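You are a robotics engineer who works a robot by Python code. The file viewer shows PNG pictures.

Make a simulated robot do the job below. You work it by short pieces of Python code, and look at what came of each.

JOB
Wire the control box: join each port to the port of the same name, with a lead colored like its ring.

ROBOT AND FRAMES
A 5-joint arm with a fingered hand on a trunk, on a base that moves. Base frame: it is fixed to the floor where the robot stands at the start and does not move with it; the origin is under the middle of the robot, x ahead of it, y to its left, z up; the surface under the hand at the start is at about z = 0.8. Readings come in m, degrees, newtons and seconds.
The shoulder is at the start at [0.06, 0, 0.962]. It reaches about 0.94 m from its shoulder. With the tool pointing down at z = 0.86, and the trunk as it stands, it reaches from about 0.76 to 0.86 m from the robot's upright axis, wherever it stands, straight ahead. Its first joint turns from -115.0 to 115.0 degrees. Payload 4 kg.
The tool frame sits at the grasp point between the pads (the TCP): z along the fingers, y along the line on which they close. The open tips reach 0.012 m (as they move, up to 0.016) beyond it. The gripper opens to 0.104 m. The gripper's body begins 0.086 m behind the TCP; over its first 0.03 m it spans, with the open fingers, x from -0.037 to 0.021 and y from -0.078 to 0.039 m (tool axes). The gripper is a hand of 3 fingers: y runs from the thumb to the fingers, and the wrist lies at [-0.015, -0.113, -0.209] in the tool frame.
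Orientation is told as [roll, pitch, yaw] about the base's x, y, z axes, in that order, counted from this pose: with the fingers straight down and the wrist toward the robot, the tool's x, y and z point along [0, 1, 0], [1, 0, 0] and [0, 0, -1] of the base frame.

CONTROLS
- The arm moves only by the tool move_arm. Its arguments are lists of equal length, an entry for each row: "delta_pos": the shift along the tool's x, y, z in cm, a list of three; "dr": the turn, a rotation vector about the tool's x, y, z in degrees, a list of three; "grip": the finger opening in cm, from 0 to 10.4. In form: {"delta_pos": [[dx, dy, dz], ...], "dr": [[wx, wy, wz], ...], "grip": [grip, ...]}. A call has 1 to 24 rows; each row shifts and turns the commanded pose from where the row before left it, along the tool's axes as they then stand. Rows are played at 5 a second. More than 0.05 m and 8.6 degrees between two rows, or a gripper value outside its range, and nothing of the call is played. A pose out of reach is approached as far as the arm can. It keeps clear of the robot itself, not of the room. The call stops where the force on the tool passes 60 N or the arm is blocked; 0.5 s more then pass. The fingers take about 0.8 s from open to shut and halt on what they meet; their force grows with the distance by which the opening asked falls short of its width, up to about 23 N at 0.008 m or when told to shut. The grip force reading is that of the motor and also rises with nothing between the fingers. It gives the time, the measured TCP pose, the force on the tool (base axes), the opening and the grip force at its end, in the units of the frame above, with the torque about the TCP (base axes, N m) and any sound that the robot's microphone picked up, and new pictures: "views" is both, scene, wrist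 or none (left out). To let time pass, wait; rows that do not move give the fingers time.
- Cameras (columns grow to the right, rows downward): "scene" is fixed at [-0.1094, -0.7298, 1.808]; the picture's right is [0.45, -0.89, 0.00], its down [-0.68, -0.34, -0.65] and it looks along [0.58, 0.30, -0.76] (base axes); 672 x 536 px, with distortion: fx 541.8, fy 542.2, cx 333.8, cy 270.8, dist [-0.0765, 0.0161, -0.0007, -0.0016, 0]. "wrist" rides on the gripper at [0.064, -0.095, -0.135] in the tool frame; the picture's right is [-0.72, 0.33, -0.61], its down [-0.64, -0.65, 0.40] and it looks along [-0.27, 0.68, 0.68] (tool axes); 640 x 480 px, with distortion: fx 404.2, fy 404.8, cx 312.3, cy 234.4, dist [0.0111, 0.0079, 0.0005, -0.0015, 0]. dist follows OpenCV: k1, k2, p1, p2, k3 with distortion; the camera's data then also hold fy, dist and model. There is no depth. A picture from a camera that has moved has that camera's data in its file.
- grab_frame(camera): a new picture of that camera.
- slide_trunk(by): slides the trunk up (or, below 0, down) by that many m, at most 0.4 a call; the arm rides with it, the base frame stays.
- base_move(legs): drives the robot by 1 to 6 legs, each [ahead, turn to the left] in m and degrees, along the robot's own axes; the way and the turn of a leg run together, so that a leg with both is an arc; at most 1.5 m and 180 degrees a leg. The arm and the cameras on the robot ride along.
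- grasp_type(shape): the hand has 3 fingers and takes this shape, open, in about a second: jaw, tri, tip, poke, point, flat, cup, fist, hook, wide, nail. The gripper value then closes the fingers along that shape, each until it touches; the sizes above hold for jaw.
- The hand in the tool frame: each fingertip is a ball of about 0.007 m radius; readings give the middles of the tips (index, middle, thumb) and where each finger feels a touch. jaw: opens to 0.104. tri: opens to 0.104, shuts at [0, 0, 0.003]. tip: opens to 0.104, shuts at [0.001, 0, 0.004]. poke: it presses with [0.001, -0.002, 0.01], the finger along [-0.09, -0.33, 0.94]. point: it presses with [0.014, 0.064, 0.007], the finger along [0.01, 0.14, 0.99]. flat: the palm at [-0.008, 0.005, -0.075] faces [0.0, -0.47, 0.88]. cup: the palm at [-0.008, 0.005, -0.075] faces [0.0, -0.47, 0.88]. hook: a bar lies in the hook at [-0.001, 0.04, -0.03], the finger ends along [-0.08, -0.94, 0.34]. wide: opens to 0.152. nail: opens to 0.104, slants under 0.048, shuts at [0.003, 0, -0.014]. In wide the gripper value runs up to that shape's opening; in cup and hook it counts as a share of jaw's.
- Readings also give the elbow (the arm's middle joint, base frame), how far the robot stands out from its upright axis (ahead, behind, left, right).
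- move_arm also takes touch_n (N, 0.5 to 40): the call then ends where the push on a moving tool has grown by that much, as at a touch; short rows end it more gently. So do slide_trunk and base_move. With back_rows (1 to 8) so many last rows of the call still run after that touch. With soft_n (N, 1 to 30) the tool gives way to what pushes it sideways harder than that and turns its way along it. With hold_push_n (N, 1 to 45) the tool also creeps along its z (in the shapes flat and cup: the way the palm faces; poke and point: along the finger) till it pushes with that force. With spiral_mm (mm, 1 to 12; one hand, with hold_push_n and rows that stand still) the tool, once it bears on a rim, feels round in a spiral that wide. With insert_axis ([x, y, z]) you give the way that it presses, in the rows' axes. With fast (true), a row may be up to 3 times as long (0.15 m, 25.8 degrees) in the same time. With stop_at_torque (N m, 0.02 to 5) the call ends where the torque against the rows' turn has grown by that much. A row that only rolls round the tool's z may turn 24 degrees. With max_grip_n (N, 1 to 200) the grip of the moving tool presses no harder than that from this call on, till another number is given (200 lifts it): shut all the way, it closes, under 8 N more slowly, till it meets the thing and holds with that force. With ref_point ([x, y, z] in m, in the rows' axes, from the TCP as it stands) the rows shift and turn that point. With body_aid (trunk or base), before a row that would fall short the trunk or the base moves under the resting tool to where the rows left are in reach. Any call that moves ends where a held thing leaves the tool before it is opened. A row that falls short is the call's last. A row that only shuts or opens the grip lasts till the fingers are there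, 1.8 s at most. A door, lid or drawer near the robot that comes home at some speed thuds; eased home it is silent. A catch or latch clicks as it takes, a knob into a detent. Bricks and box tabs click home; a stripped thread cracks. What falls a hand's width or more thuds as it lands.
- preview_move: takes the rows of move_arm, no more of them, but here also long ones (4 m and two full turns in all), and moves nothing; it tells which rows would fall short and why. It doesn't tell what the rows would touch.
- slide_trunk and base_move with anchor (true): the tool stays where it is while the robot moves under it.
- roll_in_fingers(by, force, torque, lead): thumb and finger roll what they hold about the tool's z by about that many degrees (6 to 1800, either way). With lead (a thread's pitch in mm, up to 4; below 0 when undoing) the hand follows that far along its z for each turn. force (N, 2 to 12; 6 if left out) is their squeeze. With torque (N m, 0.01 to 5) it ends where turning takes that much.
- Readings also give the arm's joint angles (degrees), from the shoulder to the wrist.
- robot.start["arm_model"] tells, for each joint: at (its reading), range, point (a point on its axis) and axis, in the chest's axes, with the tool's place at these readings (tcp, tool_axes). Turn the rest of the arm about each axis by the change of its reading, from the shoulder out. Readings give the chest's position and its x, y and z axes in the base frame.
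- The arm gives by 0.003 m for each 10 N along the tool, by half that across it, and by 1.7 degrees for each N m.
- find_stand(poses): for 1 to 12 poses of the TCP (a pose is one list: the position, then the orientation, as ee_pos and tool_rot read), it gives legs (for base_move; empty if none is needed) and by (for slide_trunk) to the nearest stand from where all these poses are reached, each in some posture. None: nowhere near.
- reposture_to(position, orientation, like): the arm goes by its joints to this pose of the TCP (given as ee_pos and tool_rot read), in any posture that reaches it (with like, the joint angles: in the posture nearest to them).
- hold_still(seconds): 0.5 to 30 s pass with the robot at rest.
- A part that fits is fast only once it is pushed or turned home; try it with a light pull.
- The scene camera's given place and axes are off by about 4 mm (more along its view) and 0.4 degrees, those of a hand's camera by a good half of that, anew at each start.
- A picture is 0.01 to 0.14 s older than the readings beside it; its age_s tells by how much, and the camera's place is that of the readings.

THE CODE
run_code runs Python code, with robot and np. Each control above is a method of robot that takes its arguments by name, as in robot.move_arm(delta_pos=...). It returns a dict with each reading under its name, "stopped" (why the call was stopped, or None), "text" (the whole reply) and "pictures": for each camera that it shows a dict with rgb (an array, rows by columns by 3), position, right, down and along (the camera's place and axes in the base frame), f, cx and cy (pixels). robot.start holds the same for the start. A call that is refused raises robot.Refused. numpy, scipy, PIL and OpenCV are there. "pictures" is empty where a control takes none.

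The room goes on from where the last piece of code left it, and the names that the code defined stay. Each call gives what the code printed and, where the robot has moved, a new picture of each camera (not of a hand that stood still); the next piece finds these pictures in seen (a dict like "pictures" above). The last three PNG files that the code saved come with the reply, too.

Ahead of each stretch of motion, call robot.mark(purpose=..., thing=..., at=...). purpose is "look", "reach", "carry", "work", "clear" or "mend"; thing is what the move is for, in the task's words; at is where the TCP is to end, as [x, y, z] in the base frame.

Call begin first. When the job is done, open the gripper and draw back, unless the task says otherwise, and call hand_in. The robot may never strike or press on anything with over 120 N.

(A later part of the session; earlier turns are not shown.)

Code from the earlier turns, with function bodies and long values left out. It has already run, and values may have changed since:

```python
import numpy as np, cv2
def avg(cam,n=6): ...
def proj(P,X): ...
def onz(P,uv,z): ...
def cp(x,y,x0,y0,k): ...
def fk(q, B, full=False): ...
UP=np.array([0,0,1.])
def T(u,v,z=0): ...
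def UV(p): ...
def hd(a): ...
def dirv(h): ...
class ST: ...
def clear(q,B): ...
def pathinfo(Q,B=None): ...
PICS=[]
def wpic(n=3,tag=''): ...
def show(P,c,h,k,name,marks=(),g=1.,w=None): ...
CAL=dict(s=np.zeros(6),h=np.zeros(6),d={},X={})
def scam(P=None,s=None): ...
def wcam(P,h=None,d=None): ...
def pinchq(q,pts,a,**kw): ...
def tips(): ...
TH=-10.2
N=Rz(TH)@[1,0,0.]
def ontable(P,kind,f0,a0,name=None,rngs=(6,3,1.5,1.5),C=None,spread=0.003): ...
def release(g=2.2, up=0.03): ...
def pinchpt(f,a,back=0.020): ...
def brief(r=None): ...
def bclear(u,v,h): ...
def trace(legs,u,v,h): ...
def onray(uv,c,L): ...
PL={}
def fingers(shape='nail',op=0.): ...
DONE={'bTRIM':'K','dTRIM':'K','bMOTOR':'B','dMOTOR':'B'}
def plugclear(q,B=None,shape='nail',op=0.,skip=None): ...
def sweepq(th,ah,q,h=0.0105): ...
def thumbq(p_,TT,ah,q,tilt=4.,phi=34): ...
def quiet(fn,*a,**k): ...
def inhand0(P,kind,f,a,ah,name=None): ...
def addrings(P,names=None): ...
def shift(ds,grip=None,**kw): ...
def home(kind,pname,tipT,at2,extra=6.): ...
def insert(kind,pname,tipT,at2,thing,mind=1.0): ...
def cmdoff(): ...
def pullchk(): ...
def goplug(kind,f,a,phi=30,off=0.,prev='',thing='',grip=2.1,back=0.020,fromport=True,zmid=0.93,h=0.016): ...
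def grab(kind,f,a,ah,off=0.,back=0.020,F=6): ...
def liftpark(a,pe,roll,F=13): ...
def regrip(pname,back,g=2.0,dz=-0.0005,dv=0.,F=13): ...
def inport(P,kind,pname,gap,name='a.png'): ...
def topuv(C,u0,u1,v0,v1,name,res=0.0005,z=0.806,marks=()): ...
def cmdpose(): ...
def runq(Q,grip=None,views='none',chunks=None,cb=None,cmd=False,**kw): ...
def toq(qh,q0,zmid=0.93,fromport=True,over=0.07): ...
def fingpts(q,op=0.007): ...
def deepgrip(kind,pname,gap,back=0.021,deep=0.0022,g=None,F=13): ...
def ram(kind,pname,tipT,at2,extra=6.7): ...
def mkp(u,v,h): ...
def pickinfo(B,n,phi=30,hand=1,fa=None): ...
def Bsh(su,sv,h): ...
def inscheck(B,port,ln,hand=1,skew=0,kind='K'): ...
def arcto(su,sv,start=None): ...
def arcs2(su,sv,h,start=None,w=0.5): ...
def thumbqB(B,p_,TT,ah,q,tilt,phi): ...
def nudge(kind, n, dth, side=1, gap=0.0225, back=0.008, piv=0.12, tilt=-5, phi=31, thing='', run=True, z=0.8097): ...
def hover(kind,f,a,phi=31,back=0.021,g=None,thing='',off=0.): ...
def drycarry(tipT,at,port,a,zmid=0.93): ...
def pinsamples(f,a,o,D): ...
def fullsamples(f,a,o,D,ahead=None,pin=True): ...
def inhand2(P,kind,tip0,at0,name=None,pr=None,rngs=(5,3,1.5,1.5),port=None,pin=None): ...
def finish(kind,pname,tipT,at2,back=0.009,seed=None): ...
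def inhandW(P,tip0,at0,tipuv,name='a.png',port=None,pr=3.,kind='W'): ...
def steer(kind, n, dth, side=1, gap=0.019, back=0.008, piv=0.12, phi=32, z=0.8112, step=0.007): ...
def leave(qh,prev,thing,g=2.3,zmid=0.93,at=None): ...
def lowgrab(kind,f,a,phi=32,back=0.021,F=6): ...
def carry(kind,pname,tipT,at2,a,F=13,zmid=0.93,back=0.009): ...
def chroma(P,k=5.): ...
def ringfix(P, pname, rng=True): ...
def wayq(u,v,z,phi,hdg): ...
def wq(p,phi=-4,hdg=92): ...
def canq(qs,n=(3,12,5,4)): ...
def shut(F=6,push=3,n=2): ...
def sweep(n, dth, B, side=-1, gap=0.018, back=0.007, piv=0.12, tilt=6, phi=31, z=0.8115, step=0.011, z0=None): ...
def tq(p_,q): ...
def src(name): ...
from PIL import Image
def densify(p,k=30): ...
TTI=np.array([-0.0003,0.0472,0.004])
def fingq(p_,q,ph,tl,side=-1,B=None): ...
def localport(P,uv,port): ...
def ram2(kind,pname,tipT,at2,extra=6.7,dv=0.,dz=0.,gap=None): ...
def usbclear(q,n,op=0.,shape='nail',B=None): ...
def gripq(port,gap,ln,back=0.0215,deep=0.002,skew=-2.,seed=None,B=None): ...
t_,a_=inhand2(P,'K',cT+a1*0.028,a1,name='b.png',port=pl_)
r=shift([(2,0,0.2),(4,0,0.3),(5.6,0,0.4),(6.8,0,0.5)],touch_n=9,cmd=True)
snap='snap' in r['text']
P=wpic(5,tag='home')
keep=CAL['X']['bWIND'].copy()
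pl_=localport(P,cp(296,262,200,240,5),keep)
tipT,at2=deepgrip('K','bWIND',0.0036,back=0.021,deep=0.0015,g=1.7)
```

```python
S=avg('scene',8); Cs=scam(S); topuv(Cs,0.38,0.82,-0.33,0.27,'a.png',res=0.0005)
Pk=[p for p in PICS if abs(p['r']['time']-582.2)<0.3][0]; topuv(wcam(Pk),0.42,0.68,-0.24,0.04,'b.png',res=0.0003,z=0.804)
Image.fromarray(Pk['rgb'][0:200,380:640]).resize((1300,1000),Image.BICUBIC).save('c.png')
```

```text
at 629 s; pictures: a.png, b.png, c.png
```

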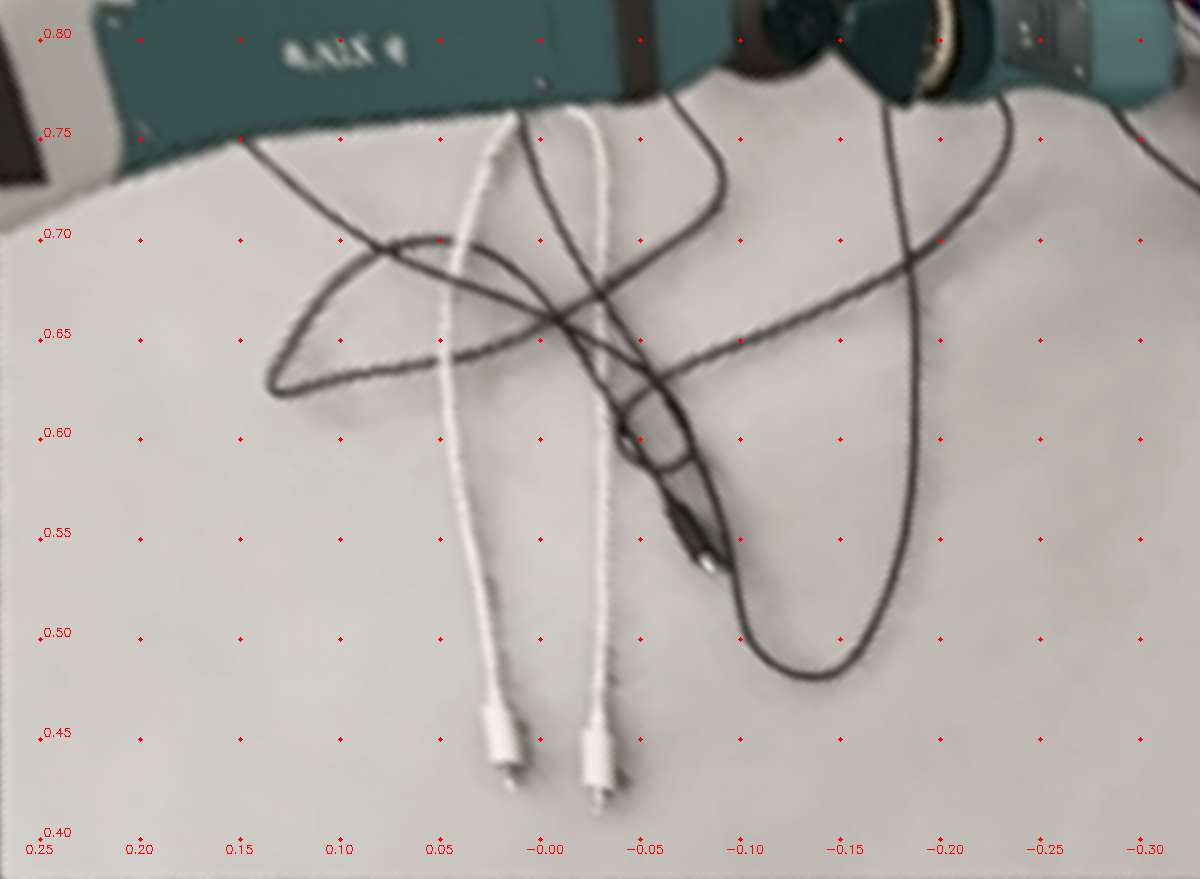

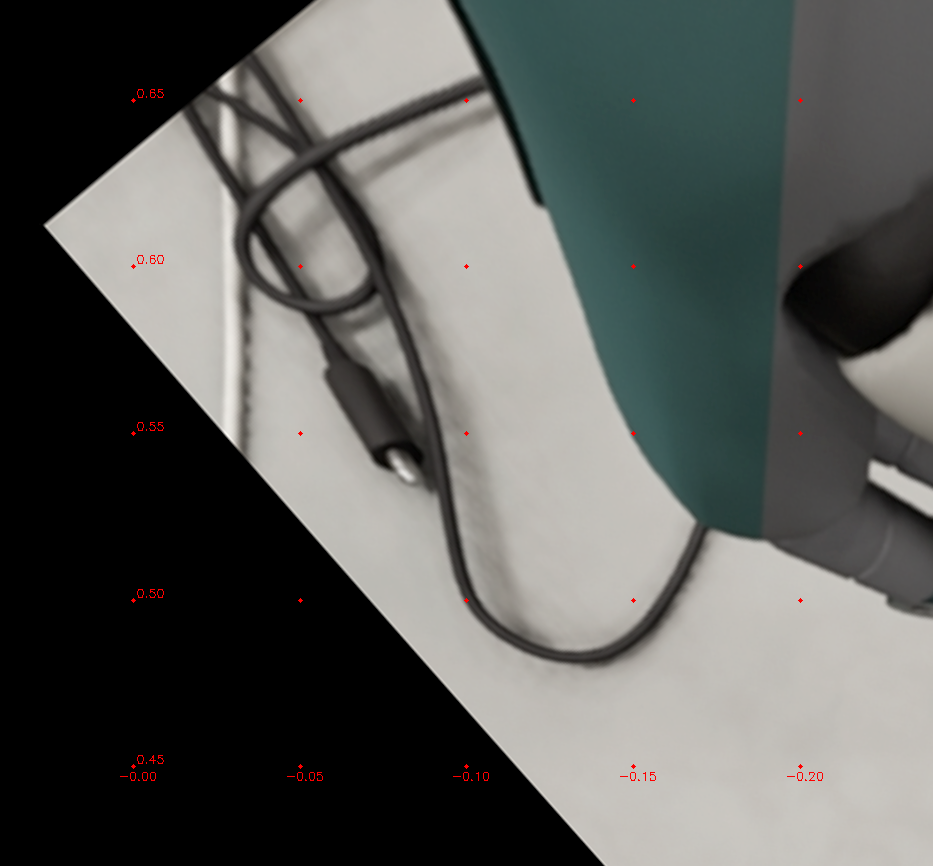

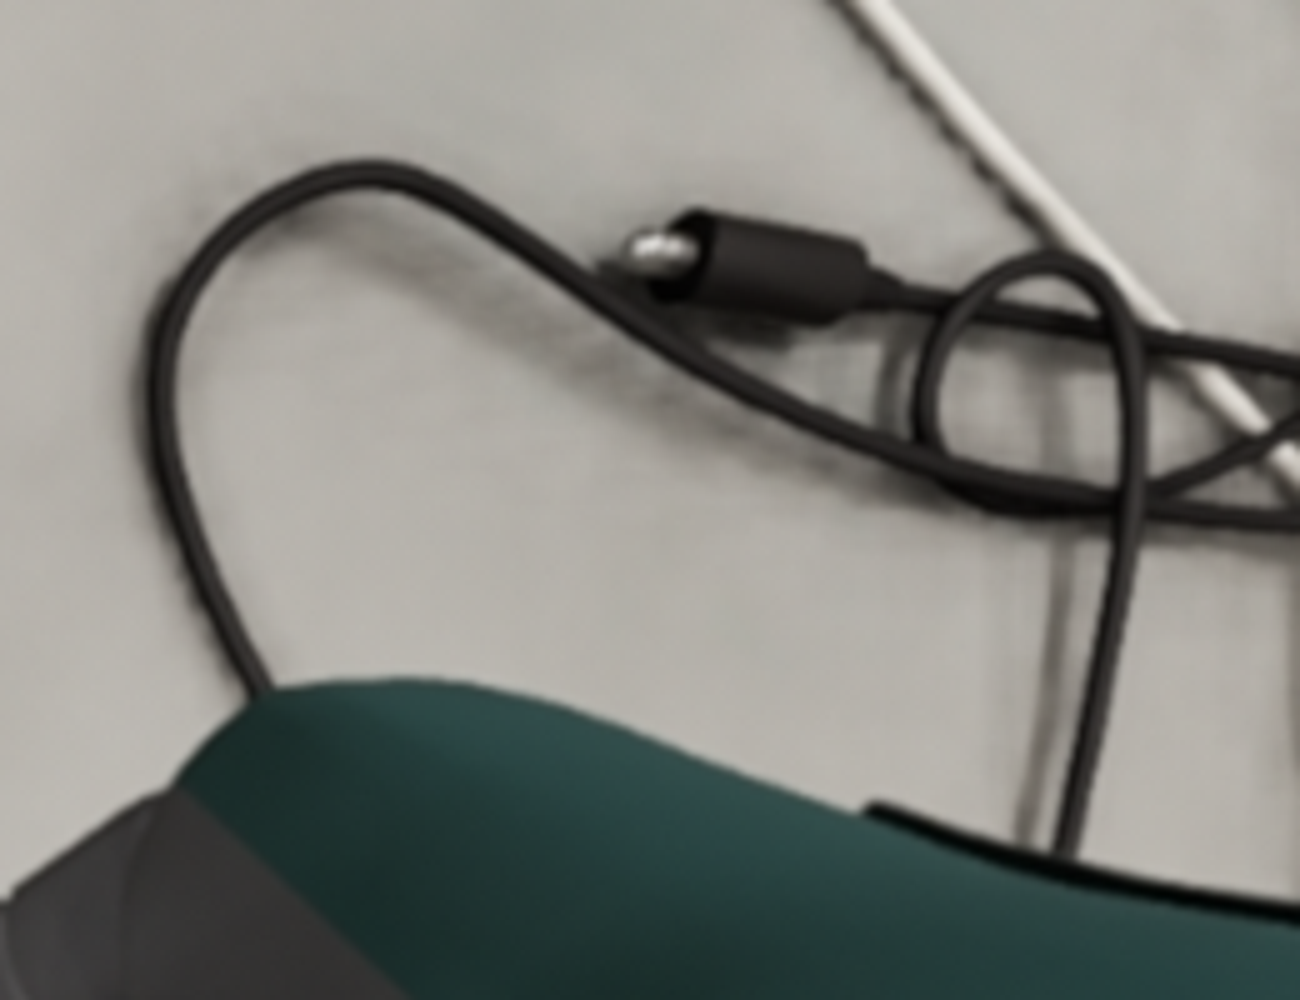

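```python
code='''
def leave(qh,prev,thing,g=2.3,zmid=0.93,at=None,g0=2.0):
    Qr=release(); Q=np.r_[Qr,toq(qh,Qr[-1],zmid=zmid)]; pathinfo(Q[4:]); n=len(Q); n1=max(n-22,min(12,n-6))
    robot.mark(purpose="clear",thing=prev,at=fk(Q[n1-1],ST.B)[0].tolist()); r=runq(Q[:n1],grip=[g0]*n1,cmd=True); wpic(tag='retreat')
    if r['stopped']: brief(); return PICS[-1]
    robot.mark(purpose="reach",thing=thing,at=fk(qh,ST.B)[0].tolist()); runq(Q[n1:],grip=[g]*(n-n1)); brief(); return wpic(tag='pregrasp')
'''
open('lib34.py','a').write(code); exec(code); CAL['X']['bWIND']=keep
f,a=ontable(None,'K',*PL['K2b'],C=Cs,rngs=(2.5,1.5,1,1)); print(UV(f),(hd(a)-TH)%360)
f,a=PL['K2b']; e,sk,q_=pickinfo(ST.B,'K2b',33); print(e,sk,q_.round())
td=np.cross(UP,a); print(UV(td)); s0=pinchpt(f,a,0.016)+td*0.015; s0[2]=0.811
qh=fingq(s0+UP*0.026,q_,25,9); print(qh.round(),clear(qh,ST.B))
P=leave(qh,"black lead's plug in the box's WIND port","TRIM cord beside the LIFT lead's plug",g=8.0,g0=1.5)
topuv(wcam(P),0.44,0.66,-0.20,0.04,'a.png',res=0.00025,z=0.806,marks=[s0,f])
topuv(wcam(PICS[-2]),0.50,0.82,-0.35,0.10,'b.png',res=0.0004,z=0.806)
```

```text
ontable front [ 0.5167 -0.1775  0.807 ] moved [-0.1 -0.1] hd -161.6 pitch -1.0 good ['44/44', '9/15', '4/4'] score 50.3
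[ 0.5399 -0.0832  0.807 ] 208.56285028063576
2.103938025949279e-13 -4.333223036113367 [   7.   76.   59.   95. -135.]
[ 0.4792 -0.8777  0.    ]
[   6.   66.   72.   96. -150.] (np.float64(0.05624494289325498), 0)
rows 34 min clear 0.056 part 0 row 33 qmin [   6.   53.   65.   15. -150.] qmax [21. 66. 74. 98. 66.]
t 637.5 uvz [ 0.536  -0.0501  0.8491] F(uvz) [-0.2 -0.   0.1] w 0.0816 ff 0.1 q [   5.7   65.8   72.3   96.  -149.6] stop: None
at 637 s; pictures: scene, wrist, a.png, b.png
```

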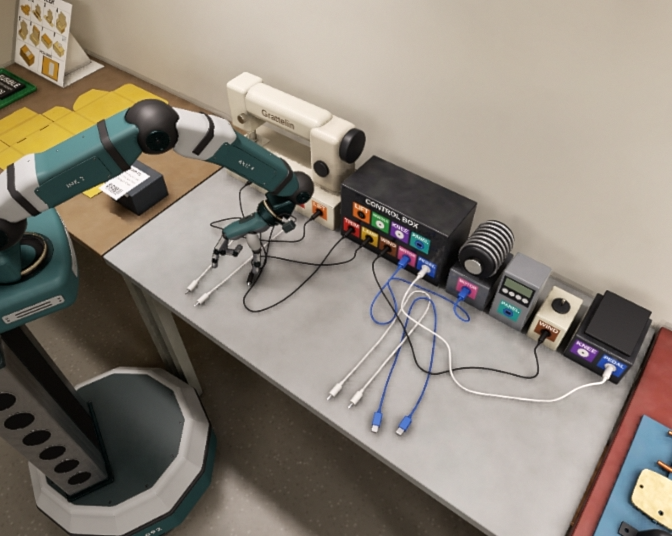

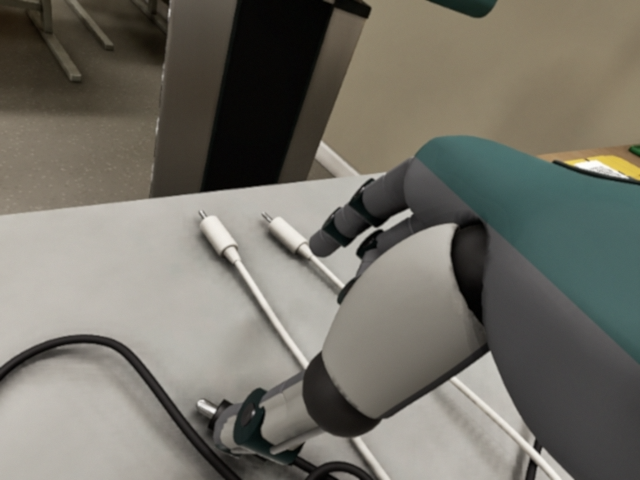

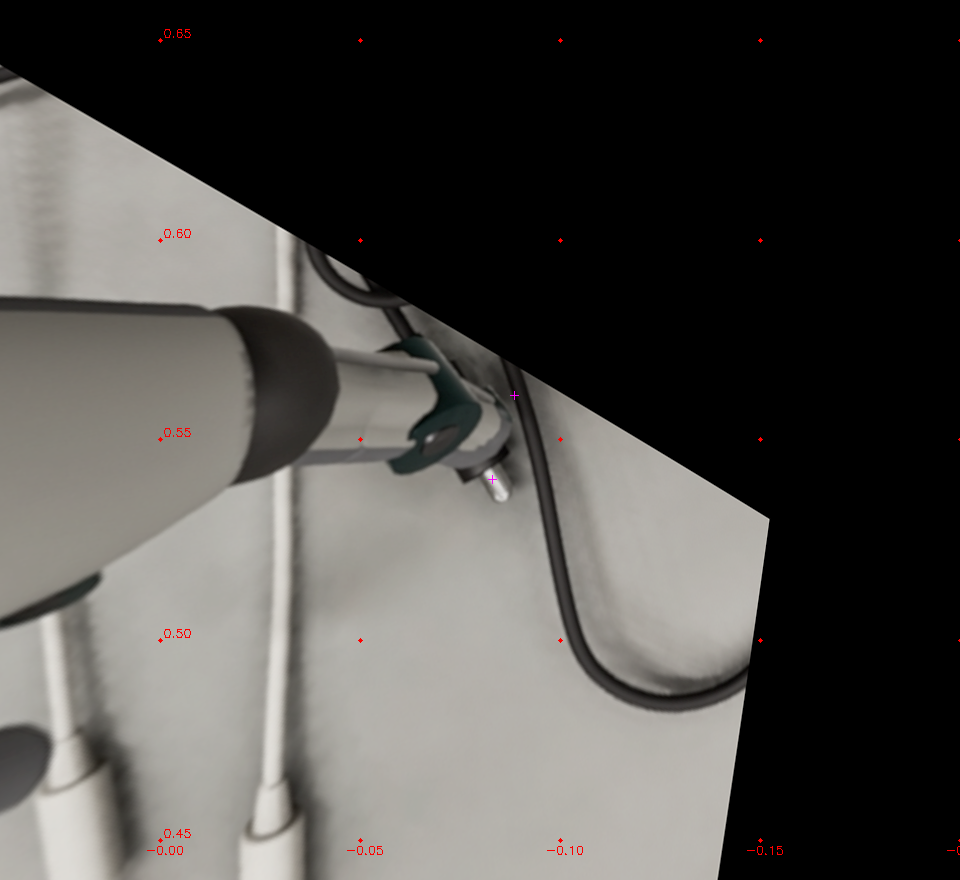

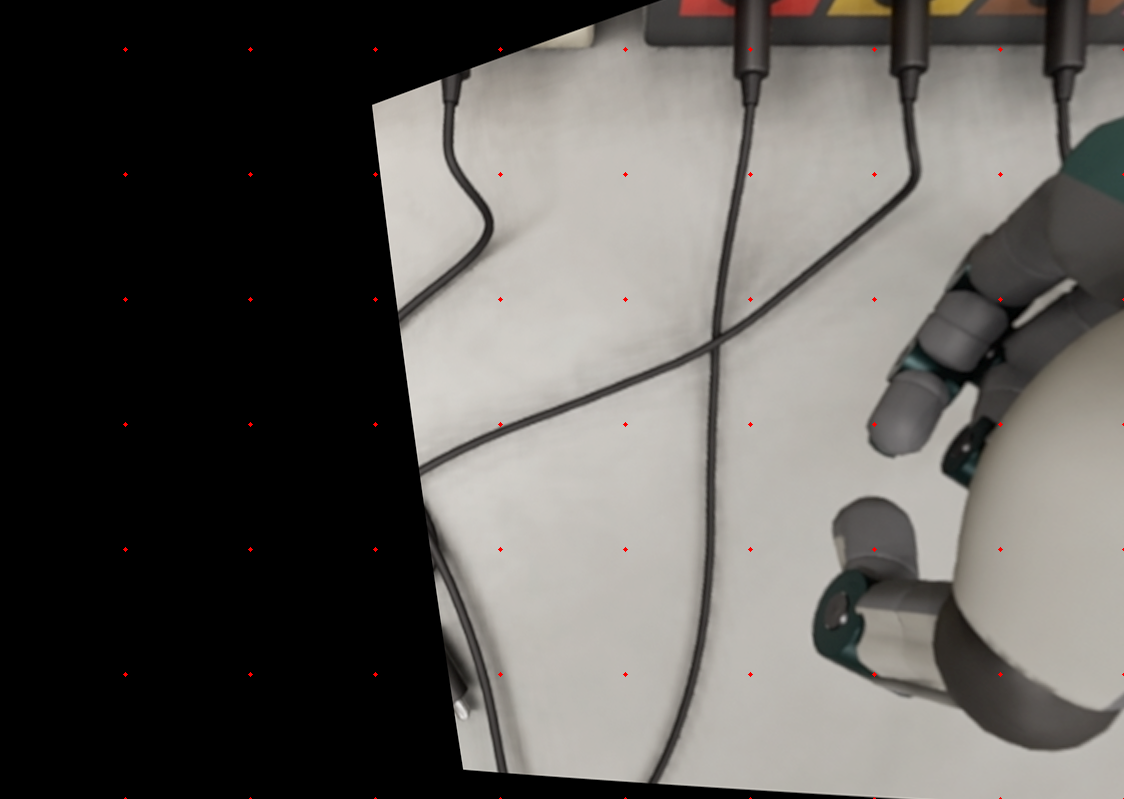

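```python
def cordrays(C,uv0,z0):  # points seen in a top view at height z0 -> pixel polyline
    return proj(C,[T(u,v,z0) for u,v in uv0])
Cw=wcam(P); print(UV(Cw['position']).round(3),UV(wcam(Pk)['position']).round(3),UV(wcam(PICS[-2])['position']).round(3))
t2=lambda x,y,u1,v1,res:(u1-y*res,v1-x*res)
A=[t2(x,y,0.66,0.04,0.00025) for x,y in [(512,365),(528,420),(541,475),(551,540),(560,595),(573,645),(600,683)]]
B_=densify(cordrays(wcam(Pk),[t2(x,y,0.68,0.04,0.0003) for x,y in [(378,285),(400,335),(420,380),(434,440),(443,500),(452,555),(470,605),(505,640),(560,657)]],0.804))
C_=densify(cordrays(Cs,[t2(x,y,0.82,0.27,0.0005) for x,y in [(693,455),(712,500),(727,550),(737,595),(748,635),(775,665),(810,677)]],0.806))
D_=densify(cordrays(wcam(PICS[-2]),[t2(x,y,0.82,0.10,0.0004) for x,y in [(440,555),(462,600),(478,650),(490,700),(502,770)]],0.806))
for w in cordrays(Cw,A,0.806):
    zs=np.arange(0.80,0.835,0.0005); pts=np.array([np.ravel(onz(Cw,w,z)) for z in zs]); o=[]
    for Cc,L_ in ((wcam(Pk),B_),(Cs,C_),(wcam(PICS[-2]),D_)):
        d=np.linalg.norm(proj(Cc,pts)[:,None]-L_[None],axis=2).min(1); i=d.argmin(); o.append((UV(pts[i]).round(4).tolist(),round(float(d[i]),1)))
    print(o)
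print([UV(t).round(4) for t in tips()])
```

```text
[ 0.607 -0.148  0.975] [ 0.412 -0.297  1.049] [ 0.675 -0.151  1.081]
[([0.5723, -0.0937, 0.822], 0.2), ([0.5692, -0.0887, 0.808], 0.6), ([0.5698, -0.0896, 0.8105], 0.1)]
[([0.557, -0.0942, 0.8125], 0.2), ([0.5603, -0.0978, 0.8235], 0.2), ([0.5559, -0.093, 0.809], 0.3)]
[([0.5438, -0.0973, 0.8125], 0.1), ([0.5463, -0.0993, 0.819], 0.0), ([0.5434, -0.097, 0.8115], 0.1)]
[([0.5281, -0.0997, 0.8125], 0.1), ([0.5245, -0.0975, 0.805], 0.0), ([0.5296, -0.1006, 0.8155], 0.5)]
[([0.5152, -0.102, 0.813], 0.3), ([0.5079, -0.0983, 0.8], 0.5), ([0.5146, -0.1017, 0.812], 3.3)]
[([0.4965, -0.1023, 0.8025], 0.0), ([0.5007, -0.1041, 0.809], 0.7), ([0.5013, -0.1043, 0.81], 24.3)]
[([0.5042, -0.1149, 0.8275], 0.1), ([0.4955, -0.112, 0.815], 0.1), ([0.4913, -0.1107, 0.809], 41.2)]
[array([ 0.5068, -0.0143,  0.8547]), array([ 0.5645, -0.0431,  0.8866]), array([ 0.5625, -0.09  ,  0.8359])]
at 637 s; pictures: none, as the robot has not moved
```

```python
s0=f-a*0.025+td*0.0135; s0[2]=0.8105
pts=[s0+UP*0.016-td*0.001,s0+UP*0.008-td*0.001,s0+UP*0.002,s0+td*0.003]+[s0+td*d for d in (0.012,0.026,0.042,0.055,0.061)]+[s0+td*0.060+UP*0.008,s0+td*0.055+UP*0.024]
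q=ST.q; Q=[]
for p_ in pts: q=fingq(p_,q,27,9); Q.append(q)
Q=np.array(Q); pathinfo(Q); print([UV(fk(q,ST.B)[0]+fk(q,ST.B)[1]@TTI).round(3) for q in Q[[3,8]]])
robot.mark(purpose="work",thing="TRIM cord, pushed off the LIFT lead's plug",at=fk(Q[-1],ST.B)[0].tolist())
r=runq(Q); brief(); P=wpic(4,tag='cordoff'); topuv(wcam(P),0.44,0.66,-0.22,0.02,'a.png',res=0.00025,z=0.806,marks=[s0,f])
S=avg('scene',4); topuv(scam(S),0.44,0.70,-0.25,0.05,'b.png',res=0.0003)
```

```text
rows 11 min clear 0.001 part 0 row 8 qmin [   4.   68.   44.   97. -148.] qmax [   8.   82.   69.  110. -148.]
[array([ 0.516, -0.01 ,  0.829]), array([ 0.548, -0.057,  0.829])]
t 640.2 uvz [ 0.5711 -0.0907  0.8477] F(uvz) [ 0.5 -0.1 -0.3] w 0.0797 ff 0.2 q [   7.8   76.6   49.9  108.6 -147.7] stop: None
at 640 s; pictures: scene, wrist, a.png, b.png
```

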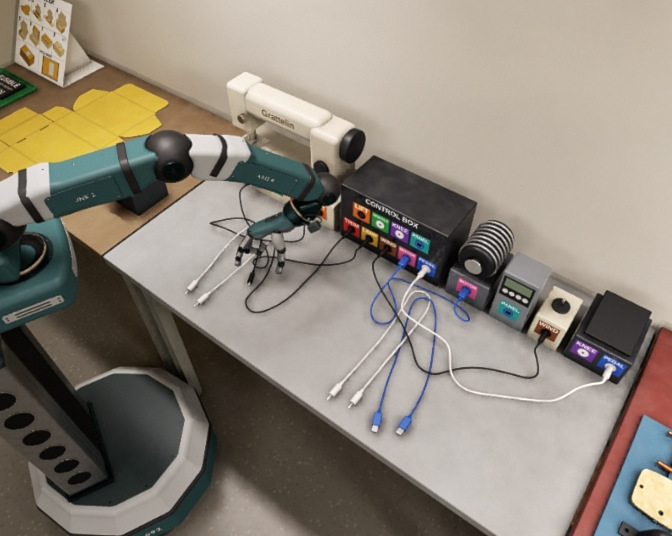

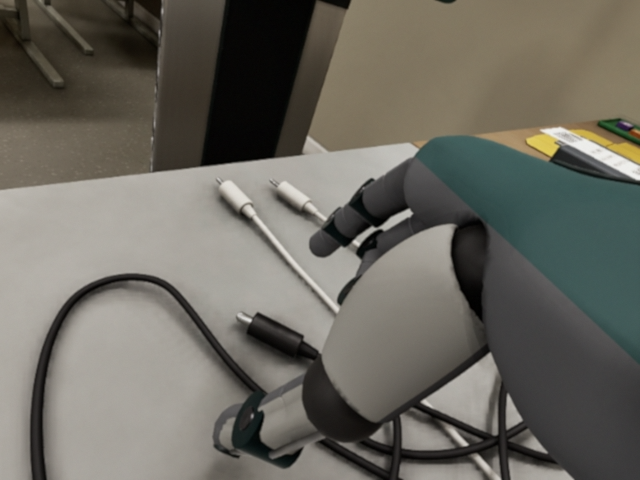

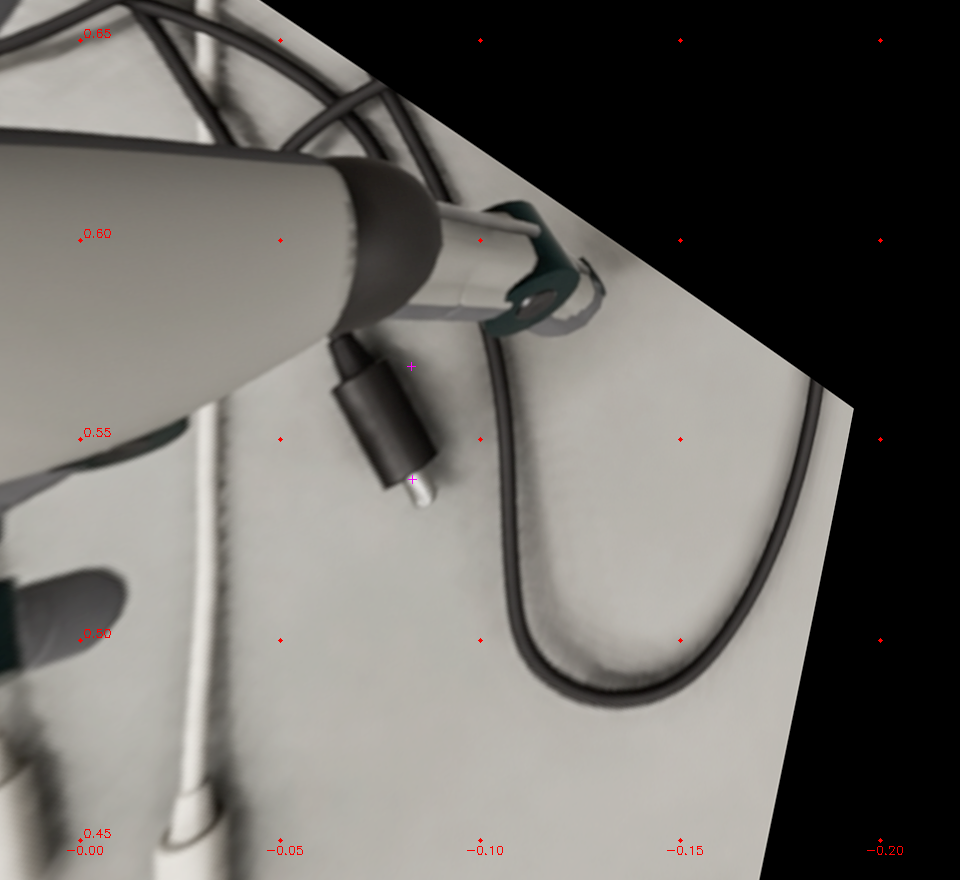

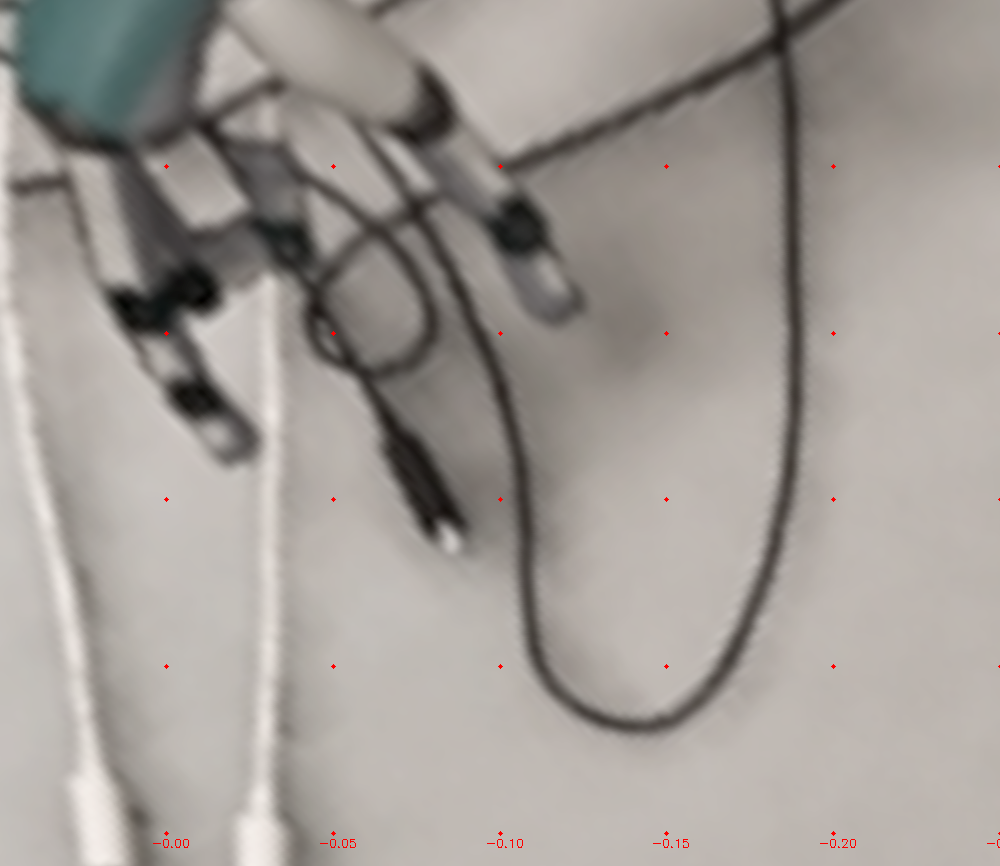

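```python
f,a=ontable(P,'K',f,a,rngs=(4,3,1.5,1.5),spread=0.001); PL['K2b']=(f,a); print(UV(f),(hd(a)-TH)%360)
s0=T(0.513,-0.0935,0.8098); pd=dirv(TH+285)
pts=[T(0.575,-0.122,0.836),T(0.545,-0.105,0.836),s0+UP*0.02+N*0.006,s0+UP*0.008,s0+UP*0.001]+[s0+pd*d for d in (0.004,0.016,0.032,0.048,0.060,0.064)]+[s0+pd*0.062+UP*0.008,s0+pd*0.056+UP*0.024]
q=ST.q; Q=[]
for p_ in pts: q=fingq(p_,q,27,9); Q.append(q)
Q=np.array(Q); pathinfo(Q); print([UV(fk(q,ST.B)[0]+fk(q,ST.B)[1]@TTI).round(3) for q in Q[[4,10]]])
if min(clear(q,ST.B)[0] for q in Q)>0.015:
    robot.mark(purpose="work",thing="TRIM cord, pushed off the LIFT lead's plug",at=fk(Q[-1],ST.B)[0].tolist())
    r=runq(Q); brief(); P=wpic(4,tag='cordoff'); topuv(wcam(P),0.44,0.66,-0.22,0.02,'a.png',res=0.00025,z=0.806,marks=[s0,f])
    S=avg('scene',4); topuv(scam(S),0.44,0.70,-0.25,0.05,'b.png',res=0.0003)
```

```text
ontable front [ 0.5198 -0.1783  0.807 ] moved [ 3.  -0.9] hd -162.0 pitch -0.5 good ['44/44', '15/15', '2/4'] score 49.6
[ 0.5432 -0.0835  0.807 ] 208.19469493571685
rows 13 min clear 0.028 part 0 row 0 qmin [   8.   64.   59.   90. -148.] qmax [  14.   74.   80.  104. -148.]
[array([ 0.465, -0.013,  0.83 ]), array([ 0.489, -0.071,  0.829])]
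t 643.4 uvz [ 0.509  -0.1039  0.8453] F(uvz) [0.5 0.5 0.1] w 0.0835 ff 0.0 q [  13.8   69.3   66.2   99.8 -147.5] stop: None
at 643 s; pictures: scene, wrist, a.png, b.png
```

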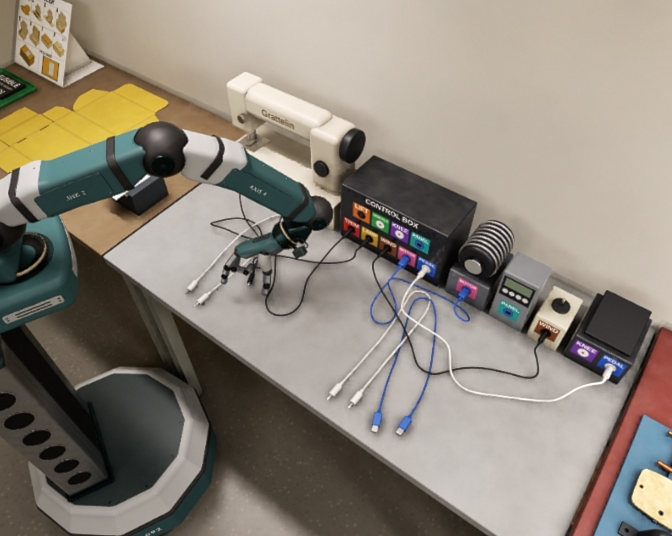

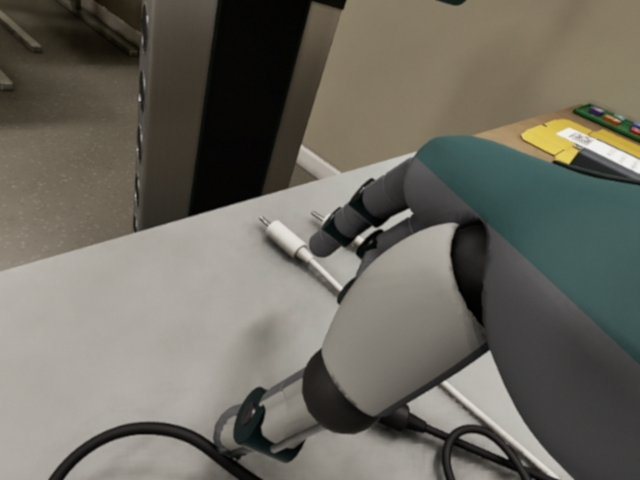

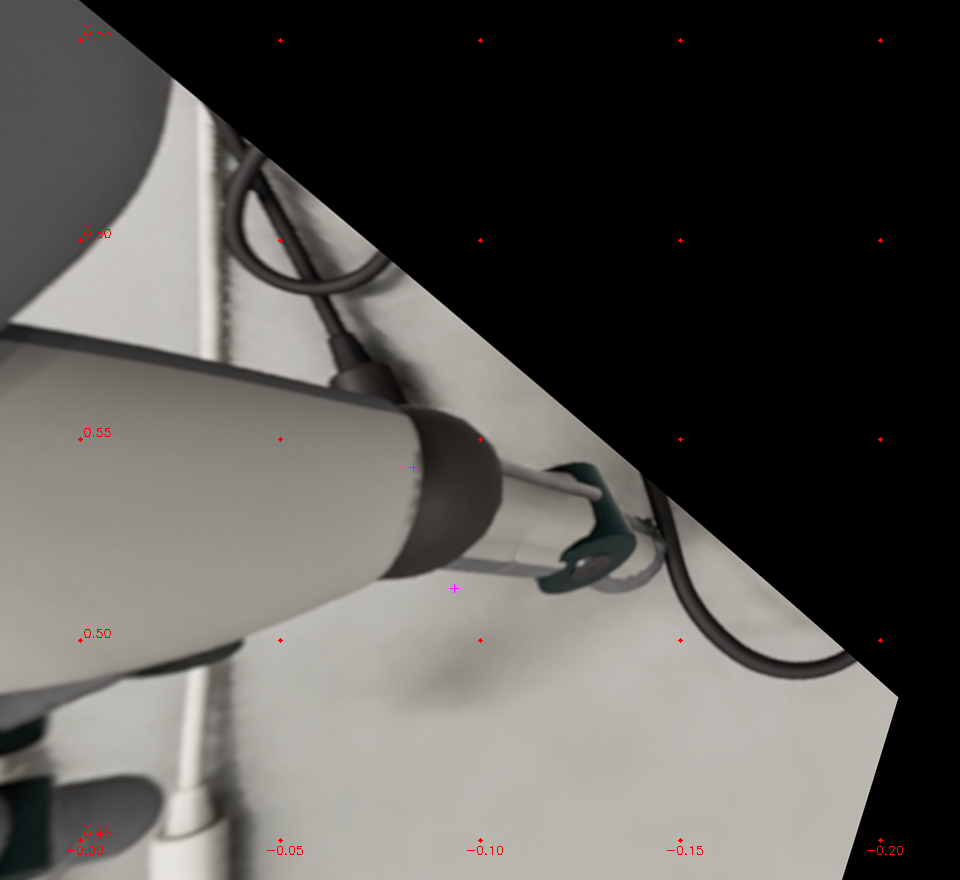

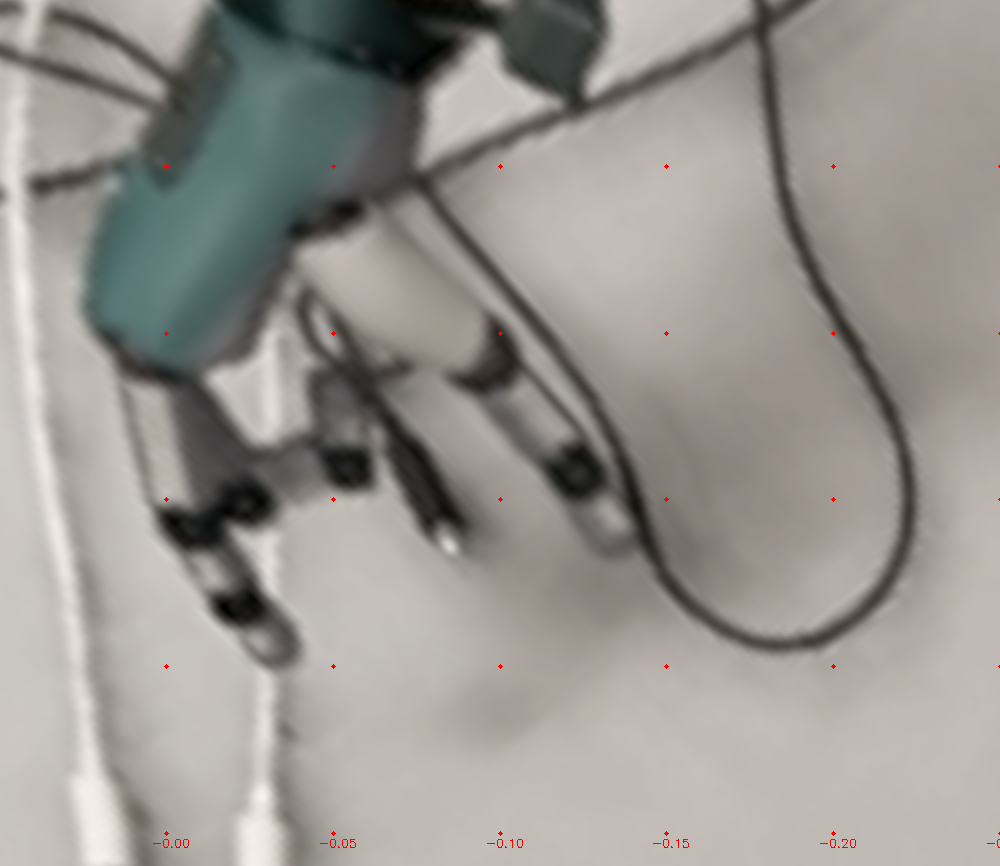

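```python
f,a=mkp(0.541,-0.0833,208.4); e,sk,q_=pickinfo(ST.B,None,31,fa=(f,a)); print(sk,q_.round(),clear(q_,ST.B)); print(inscheck(ST.B,CAL['X']['bLIFT'],31))
if clear(q_,ST.B)[0]>0.008: f,a,ah=hover('K',f,a,g=2.0,thing="LIFT lead's loose black plug"); print(UV(f),(hd(a)-TH)%360)
```

```text
-2.7286794385689745 [   7.   75.   61.   93. -137.] (np.float64(0.01678545513933429), 6)
e 0.0 q [13. 56. 74. 19. 69.] tilt 22 clr 0.020 plugs 0.0075 t1 face / 0.0075
skew -2.7 e 0.0 [   7.   75.   61.   93. -137.]
t 645.0 uvz [ 0.5518 -0.0757  0.816 ] F(uvz) [ 0.2 -0.6  1. ] w 0.0238 ff 8.2 q [   6.8   72.1   63.4   93.8 -137.2] stop: None
ontable front [ 0.5182 -0.1792  0.807 ] moved [ 0.5 -1.4] hd -163.9 pitch -0.3 good ['28/44', '15/15', '2/4'] score 40.8
b.png origin [199 268] k 5
[ 0.5418 -0.0846  0.807 ] 206.2628502241846
at 645 s; pictures: scene, wrist, b.png
```

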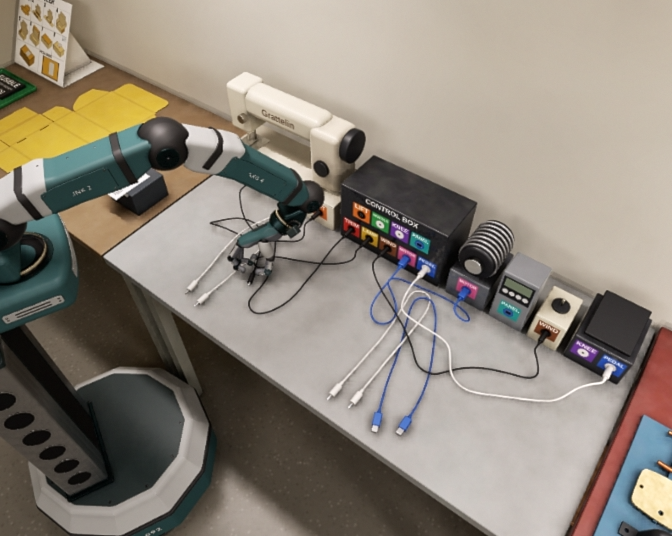

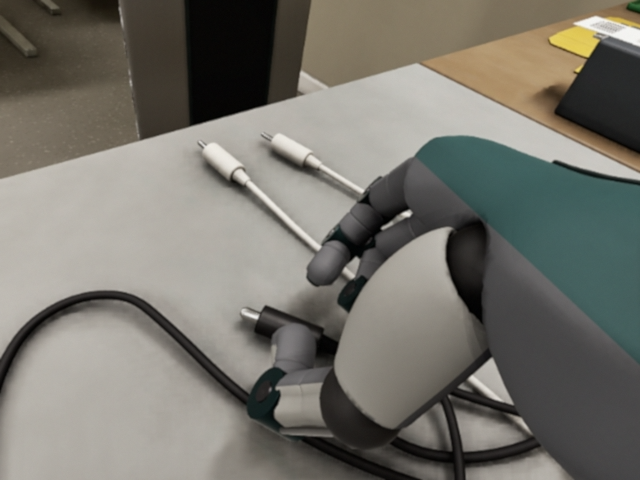

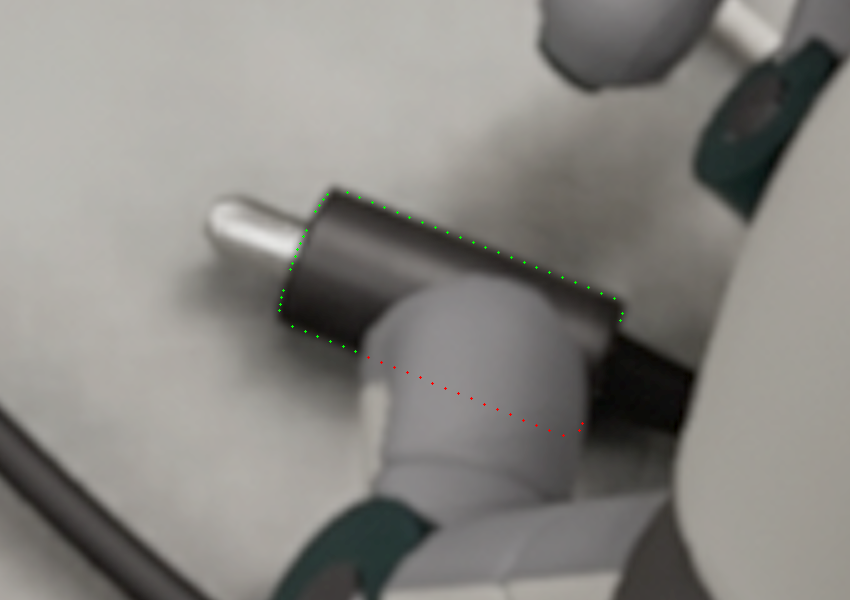

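```python
P=PICS[-1]; pc=pinchpt(f,a,0.021); td=np.cross(UP,ah); mk_=[pc+td*s_ for s_ in (-0.05,-0.04,-0.03,-0.02,0,0.02,0.03,0.04,0.05)]
topuv(wcam(P),0.46,0.66,-0.20,0.02,'a.png',res=0.00022,z=0.806,marks=mk_)
S=avg('scene',6); topuv(scam(S),0.44,0.70,-0.25,0.05,'b.png',res=0.0003,marks=mk_); print(UV(wcam(P)['position']))
```

```text
[ 0.611  -0.1585  0.9581]
at 645 s; pictures: a.png, b.png
```

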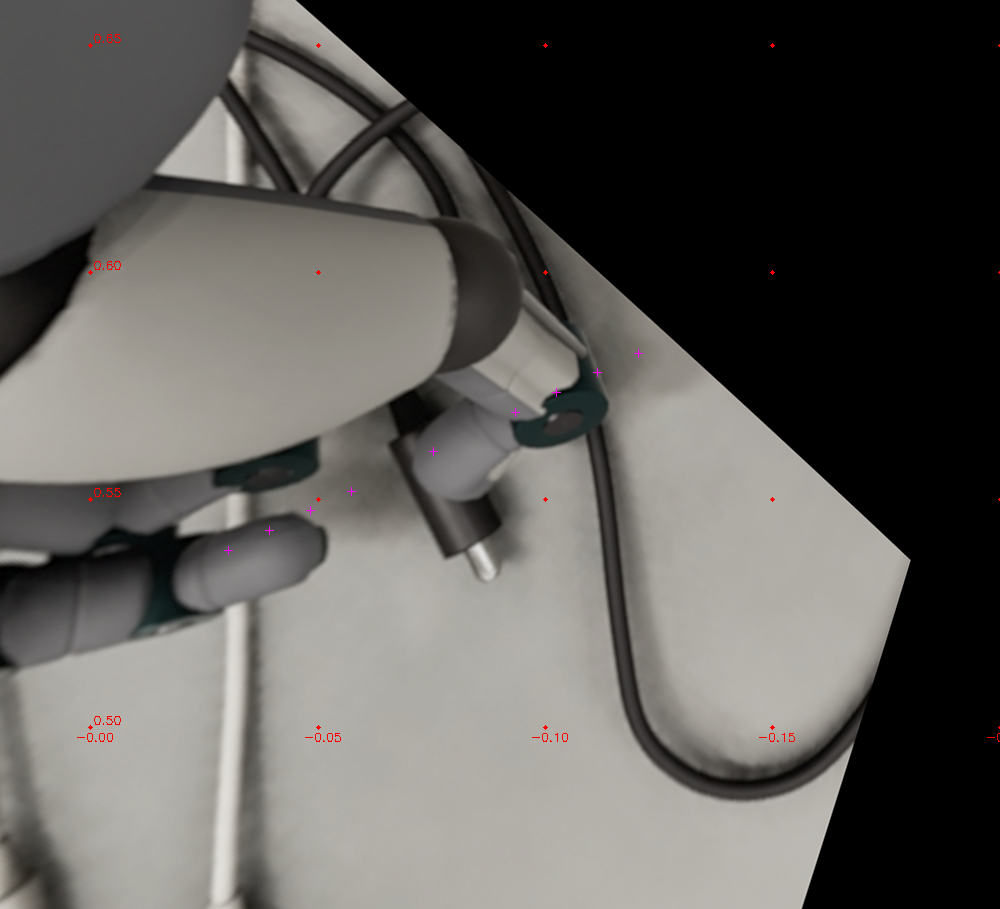

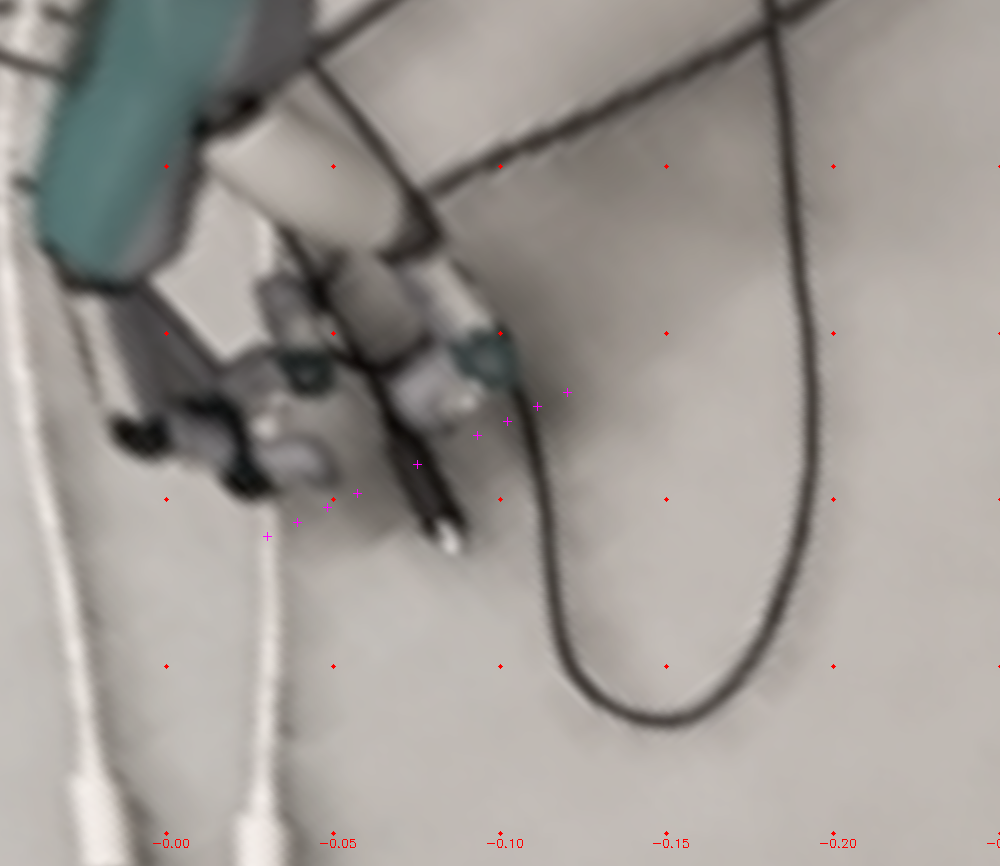

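```python
pc=pinchpt(f,a,0.0205); hs=[(0.016,1.0),(0.012,1.8),(0.009,2.0),(0.0065,2.5),(0.0045,3.8),(0.003,4.5)]+[(h,4.5) for h in np.arange(0.0018,-0.0061,-0.0012)]
Q=pinchq(ST.q,[pc+UP*h-td*s_/1000 for h,s_ in hs],ah); r=runq(Q,touch_n=3.5,grip=[1.6]*len(Q)); brief(); t=tips(); print('tips-pc mm',((t[[0,2]]-pc)@np.c_[ah,td,UP]*1000).round(1).tolist())
if t[[0,2],2].mean()-pc[2]<0.002:
    shut(F=6); P=wpic(tag='grip'); tipT,at2=inhand0(P,'K',f-td*0.004,a,ah,name='a.png')
```

```text
t 647.5 uvz [ 0.5535 -0.0721  0.796 ] F(uvz) [-0.3  0.5  1.1] w 0.0166 ff 0.0 q [   6.4   74.9   61.5   93.  -137. ] stop: stopped in row 10: the force on the tool changed by as much as was asked
tips-pc mm [[-0.0, -21.2, 1.2], [-1.1, 10.1, 1.1]]
t 649.3 uvz [ 0.5539 -0.0723  0.7955] F(uvz) [ 0.5 -0.6  2.5] w 0.0075 ff 5.5 q [   6.4   75.1   61.2   93.1 -137. ] stop: None
   | meanF(uvz) [ 0.2 -1.   3.4]
   | touch: [[0.003, 0.0049, -0.0127], -, [0.0033, -0.0064, -0.0146]]
[[0.5349, -0.1593, 0.8092], [0.5415, -0.1814, 0.8096]]
inhand lean 31.0 skew -1.8 sd [1.  0.7] ahead 20.1 off [-0.6 -0.2  0.9] tip [ 0.0274 -0.0032  0.0014] good ['22/25', '15/15', '2/4'] score 32.1
a.png origin [182 234] k 5
at 649 s; pictures: scene, wrist, a.png
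```

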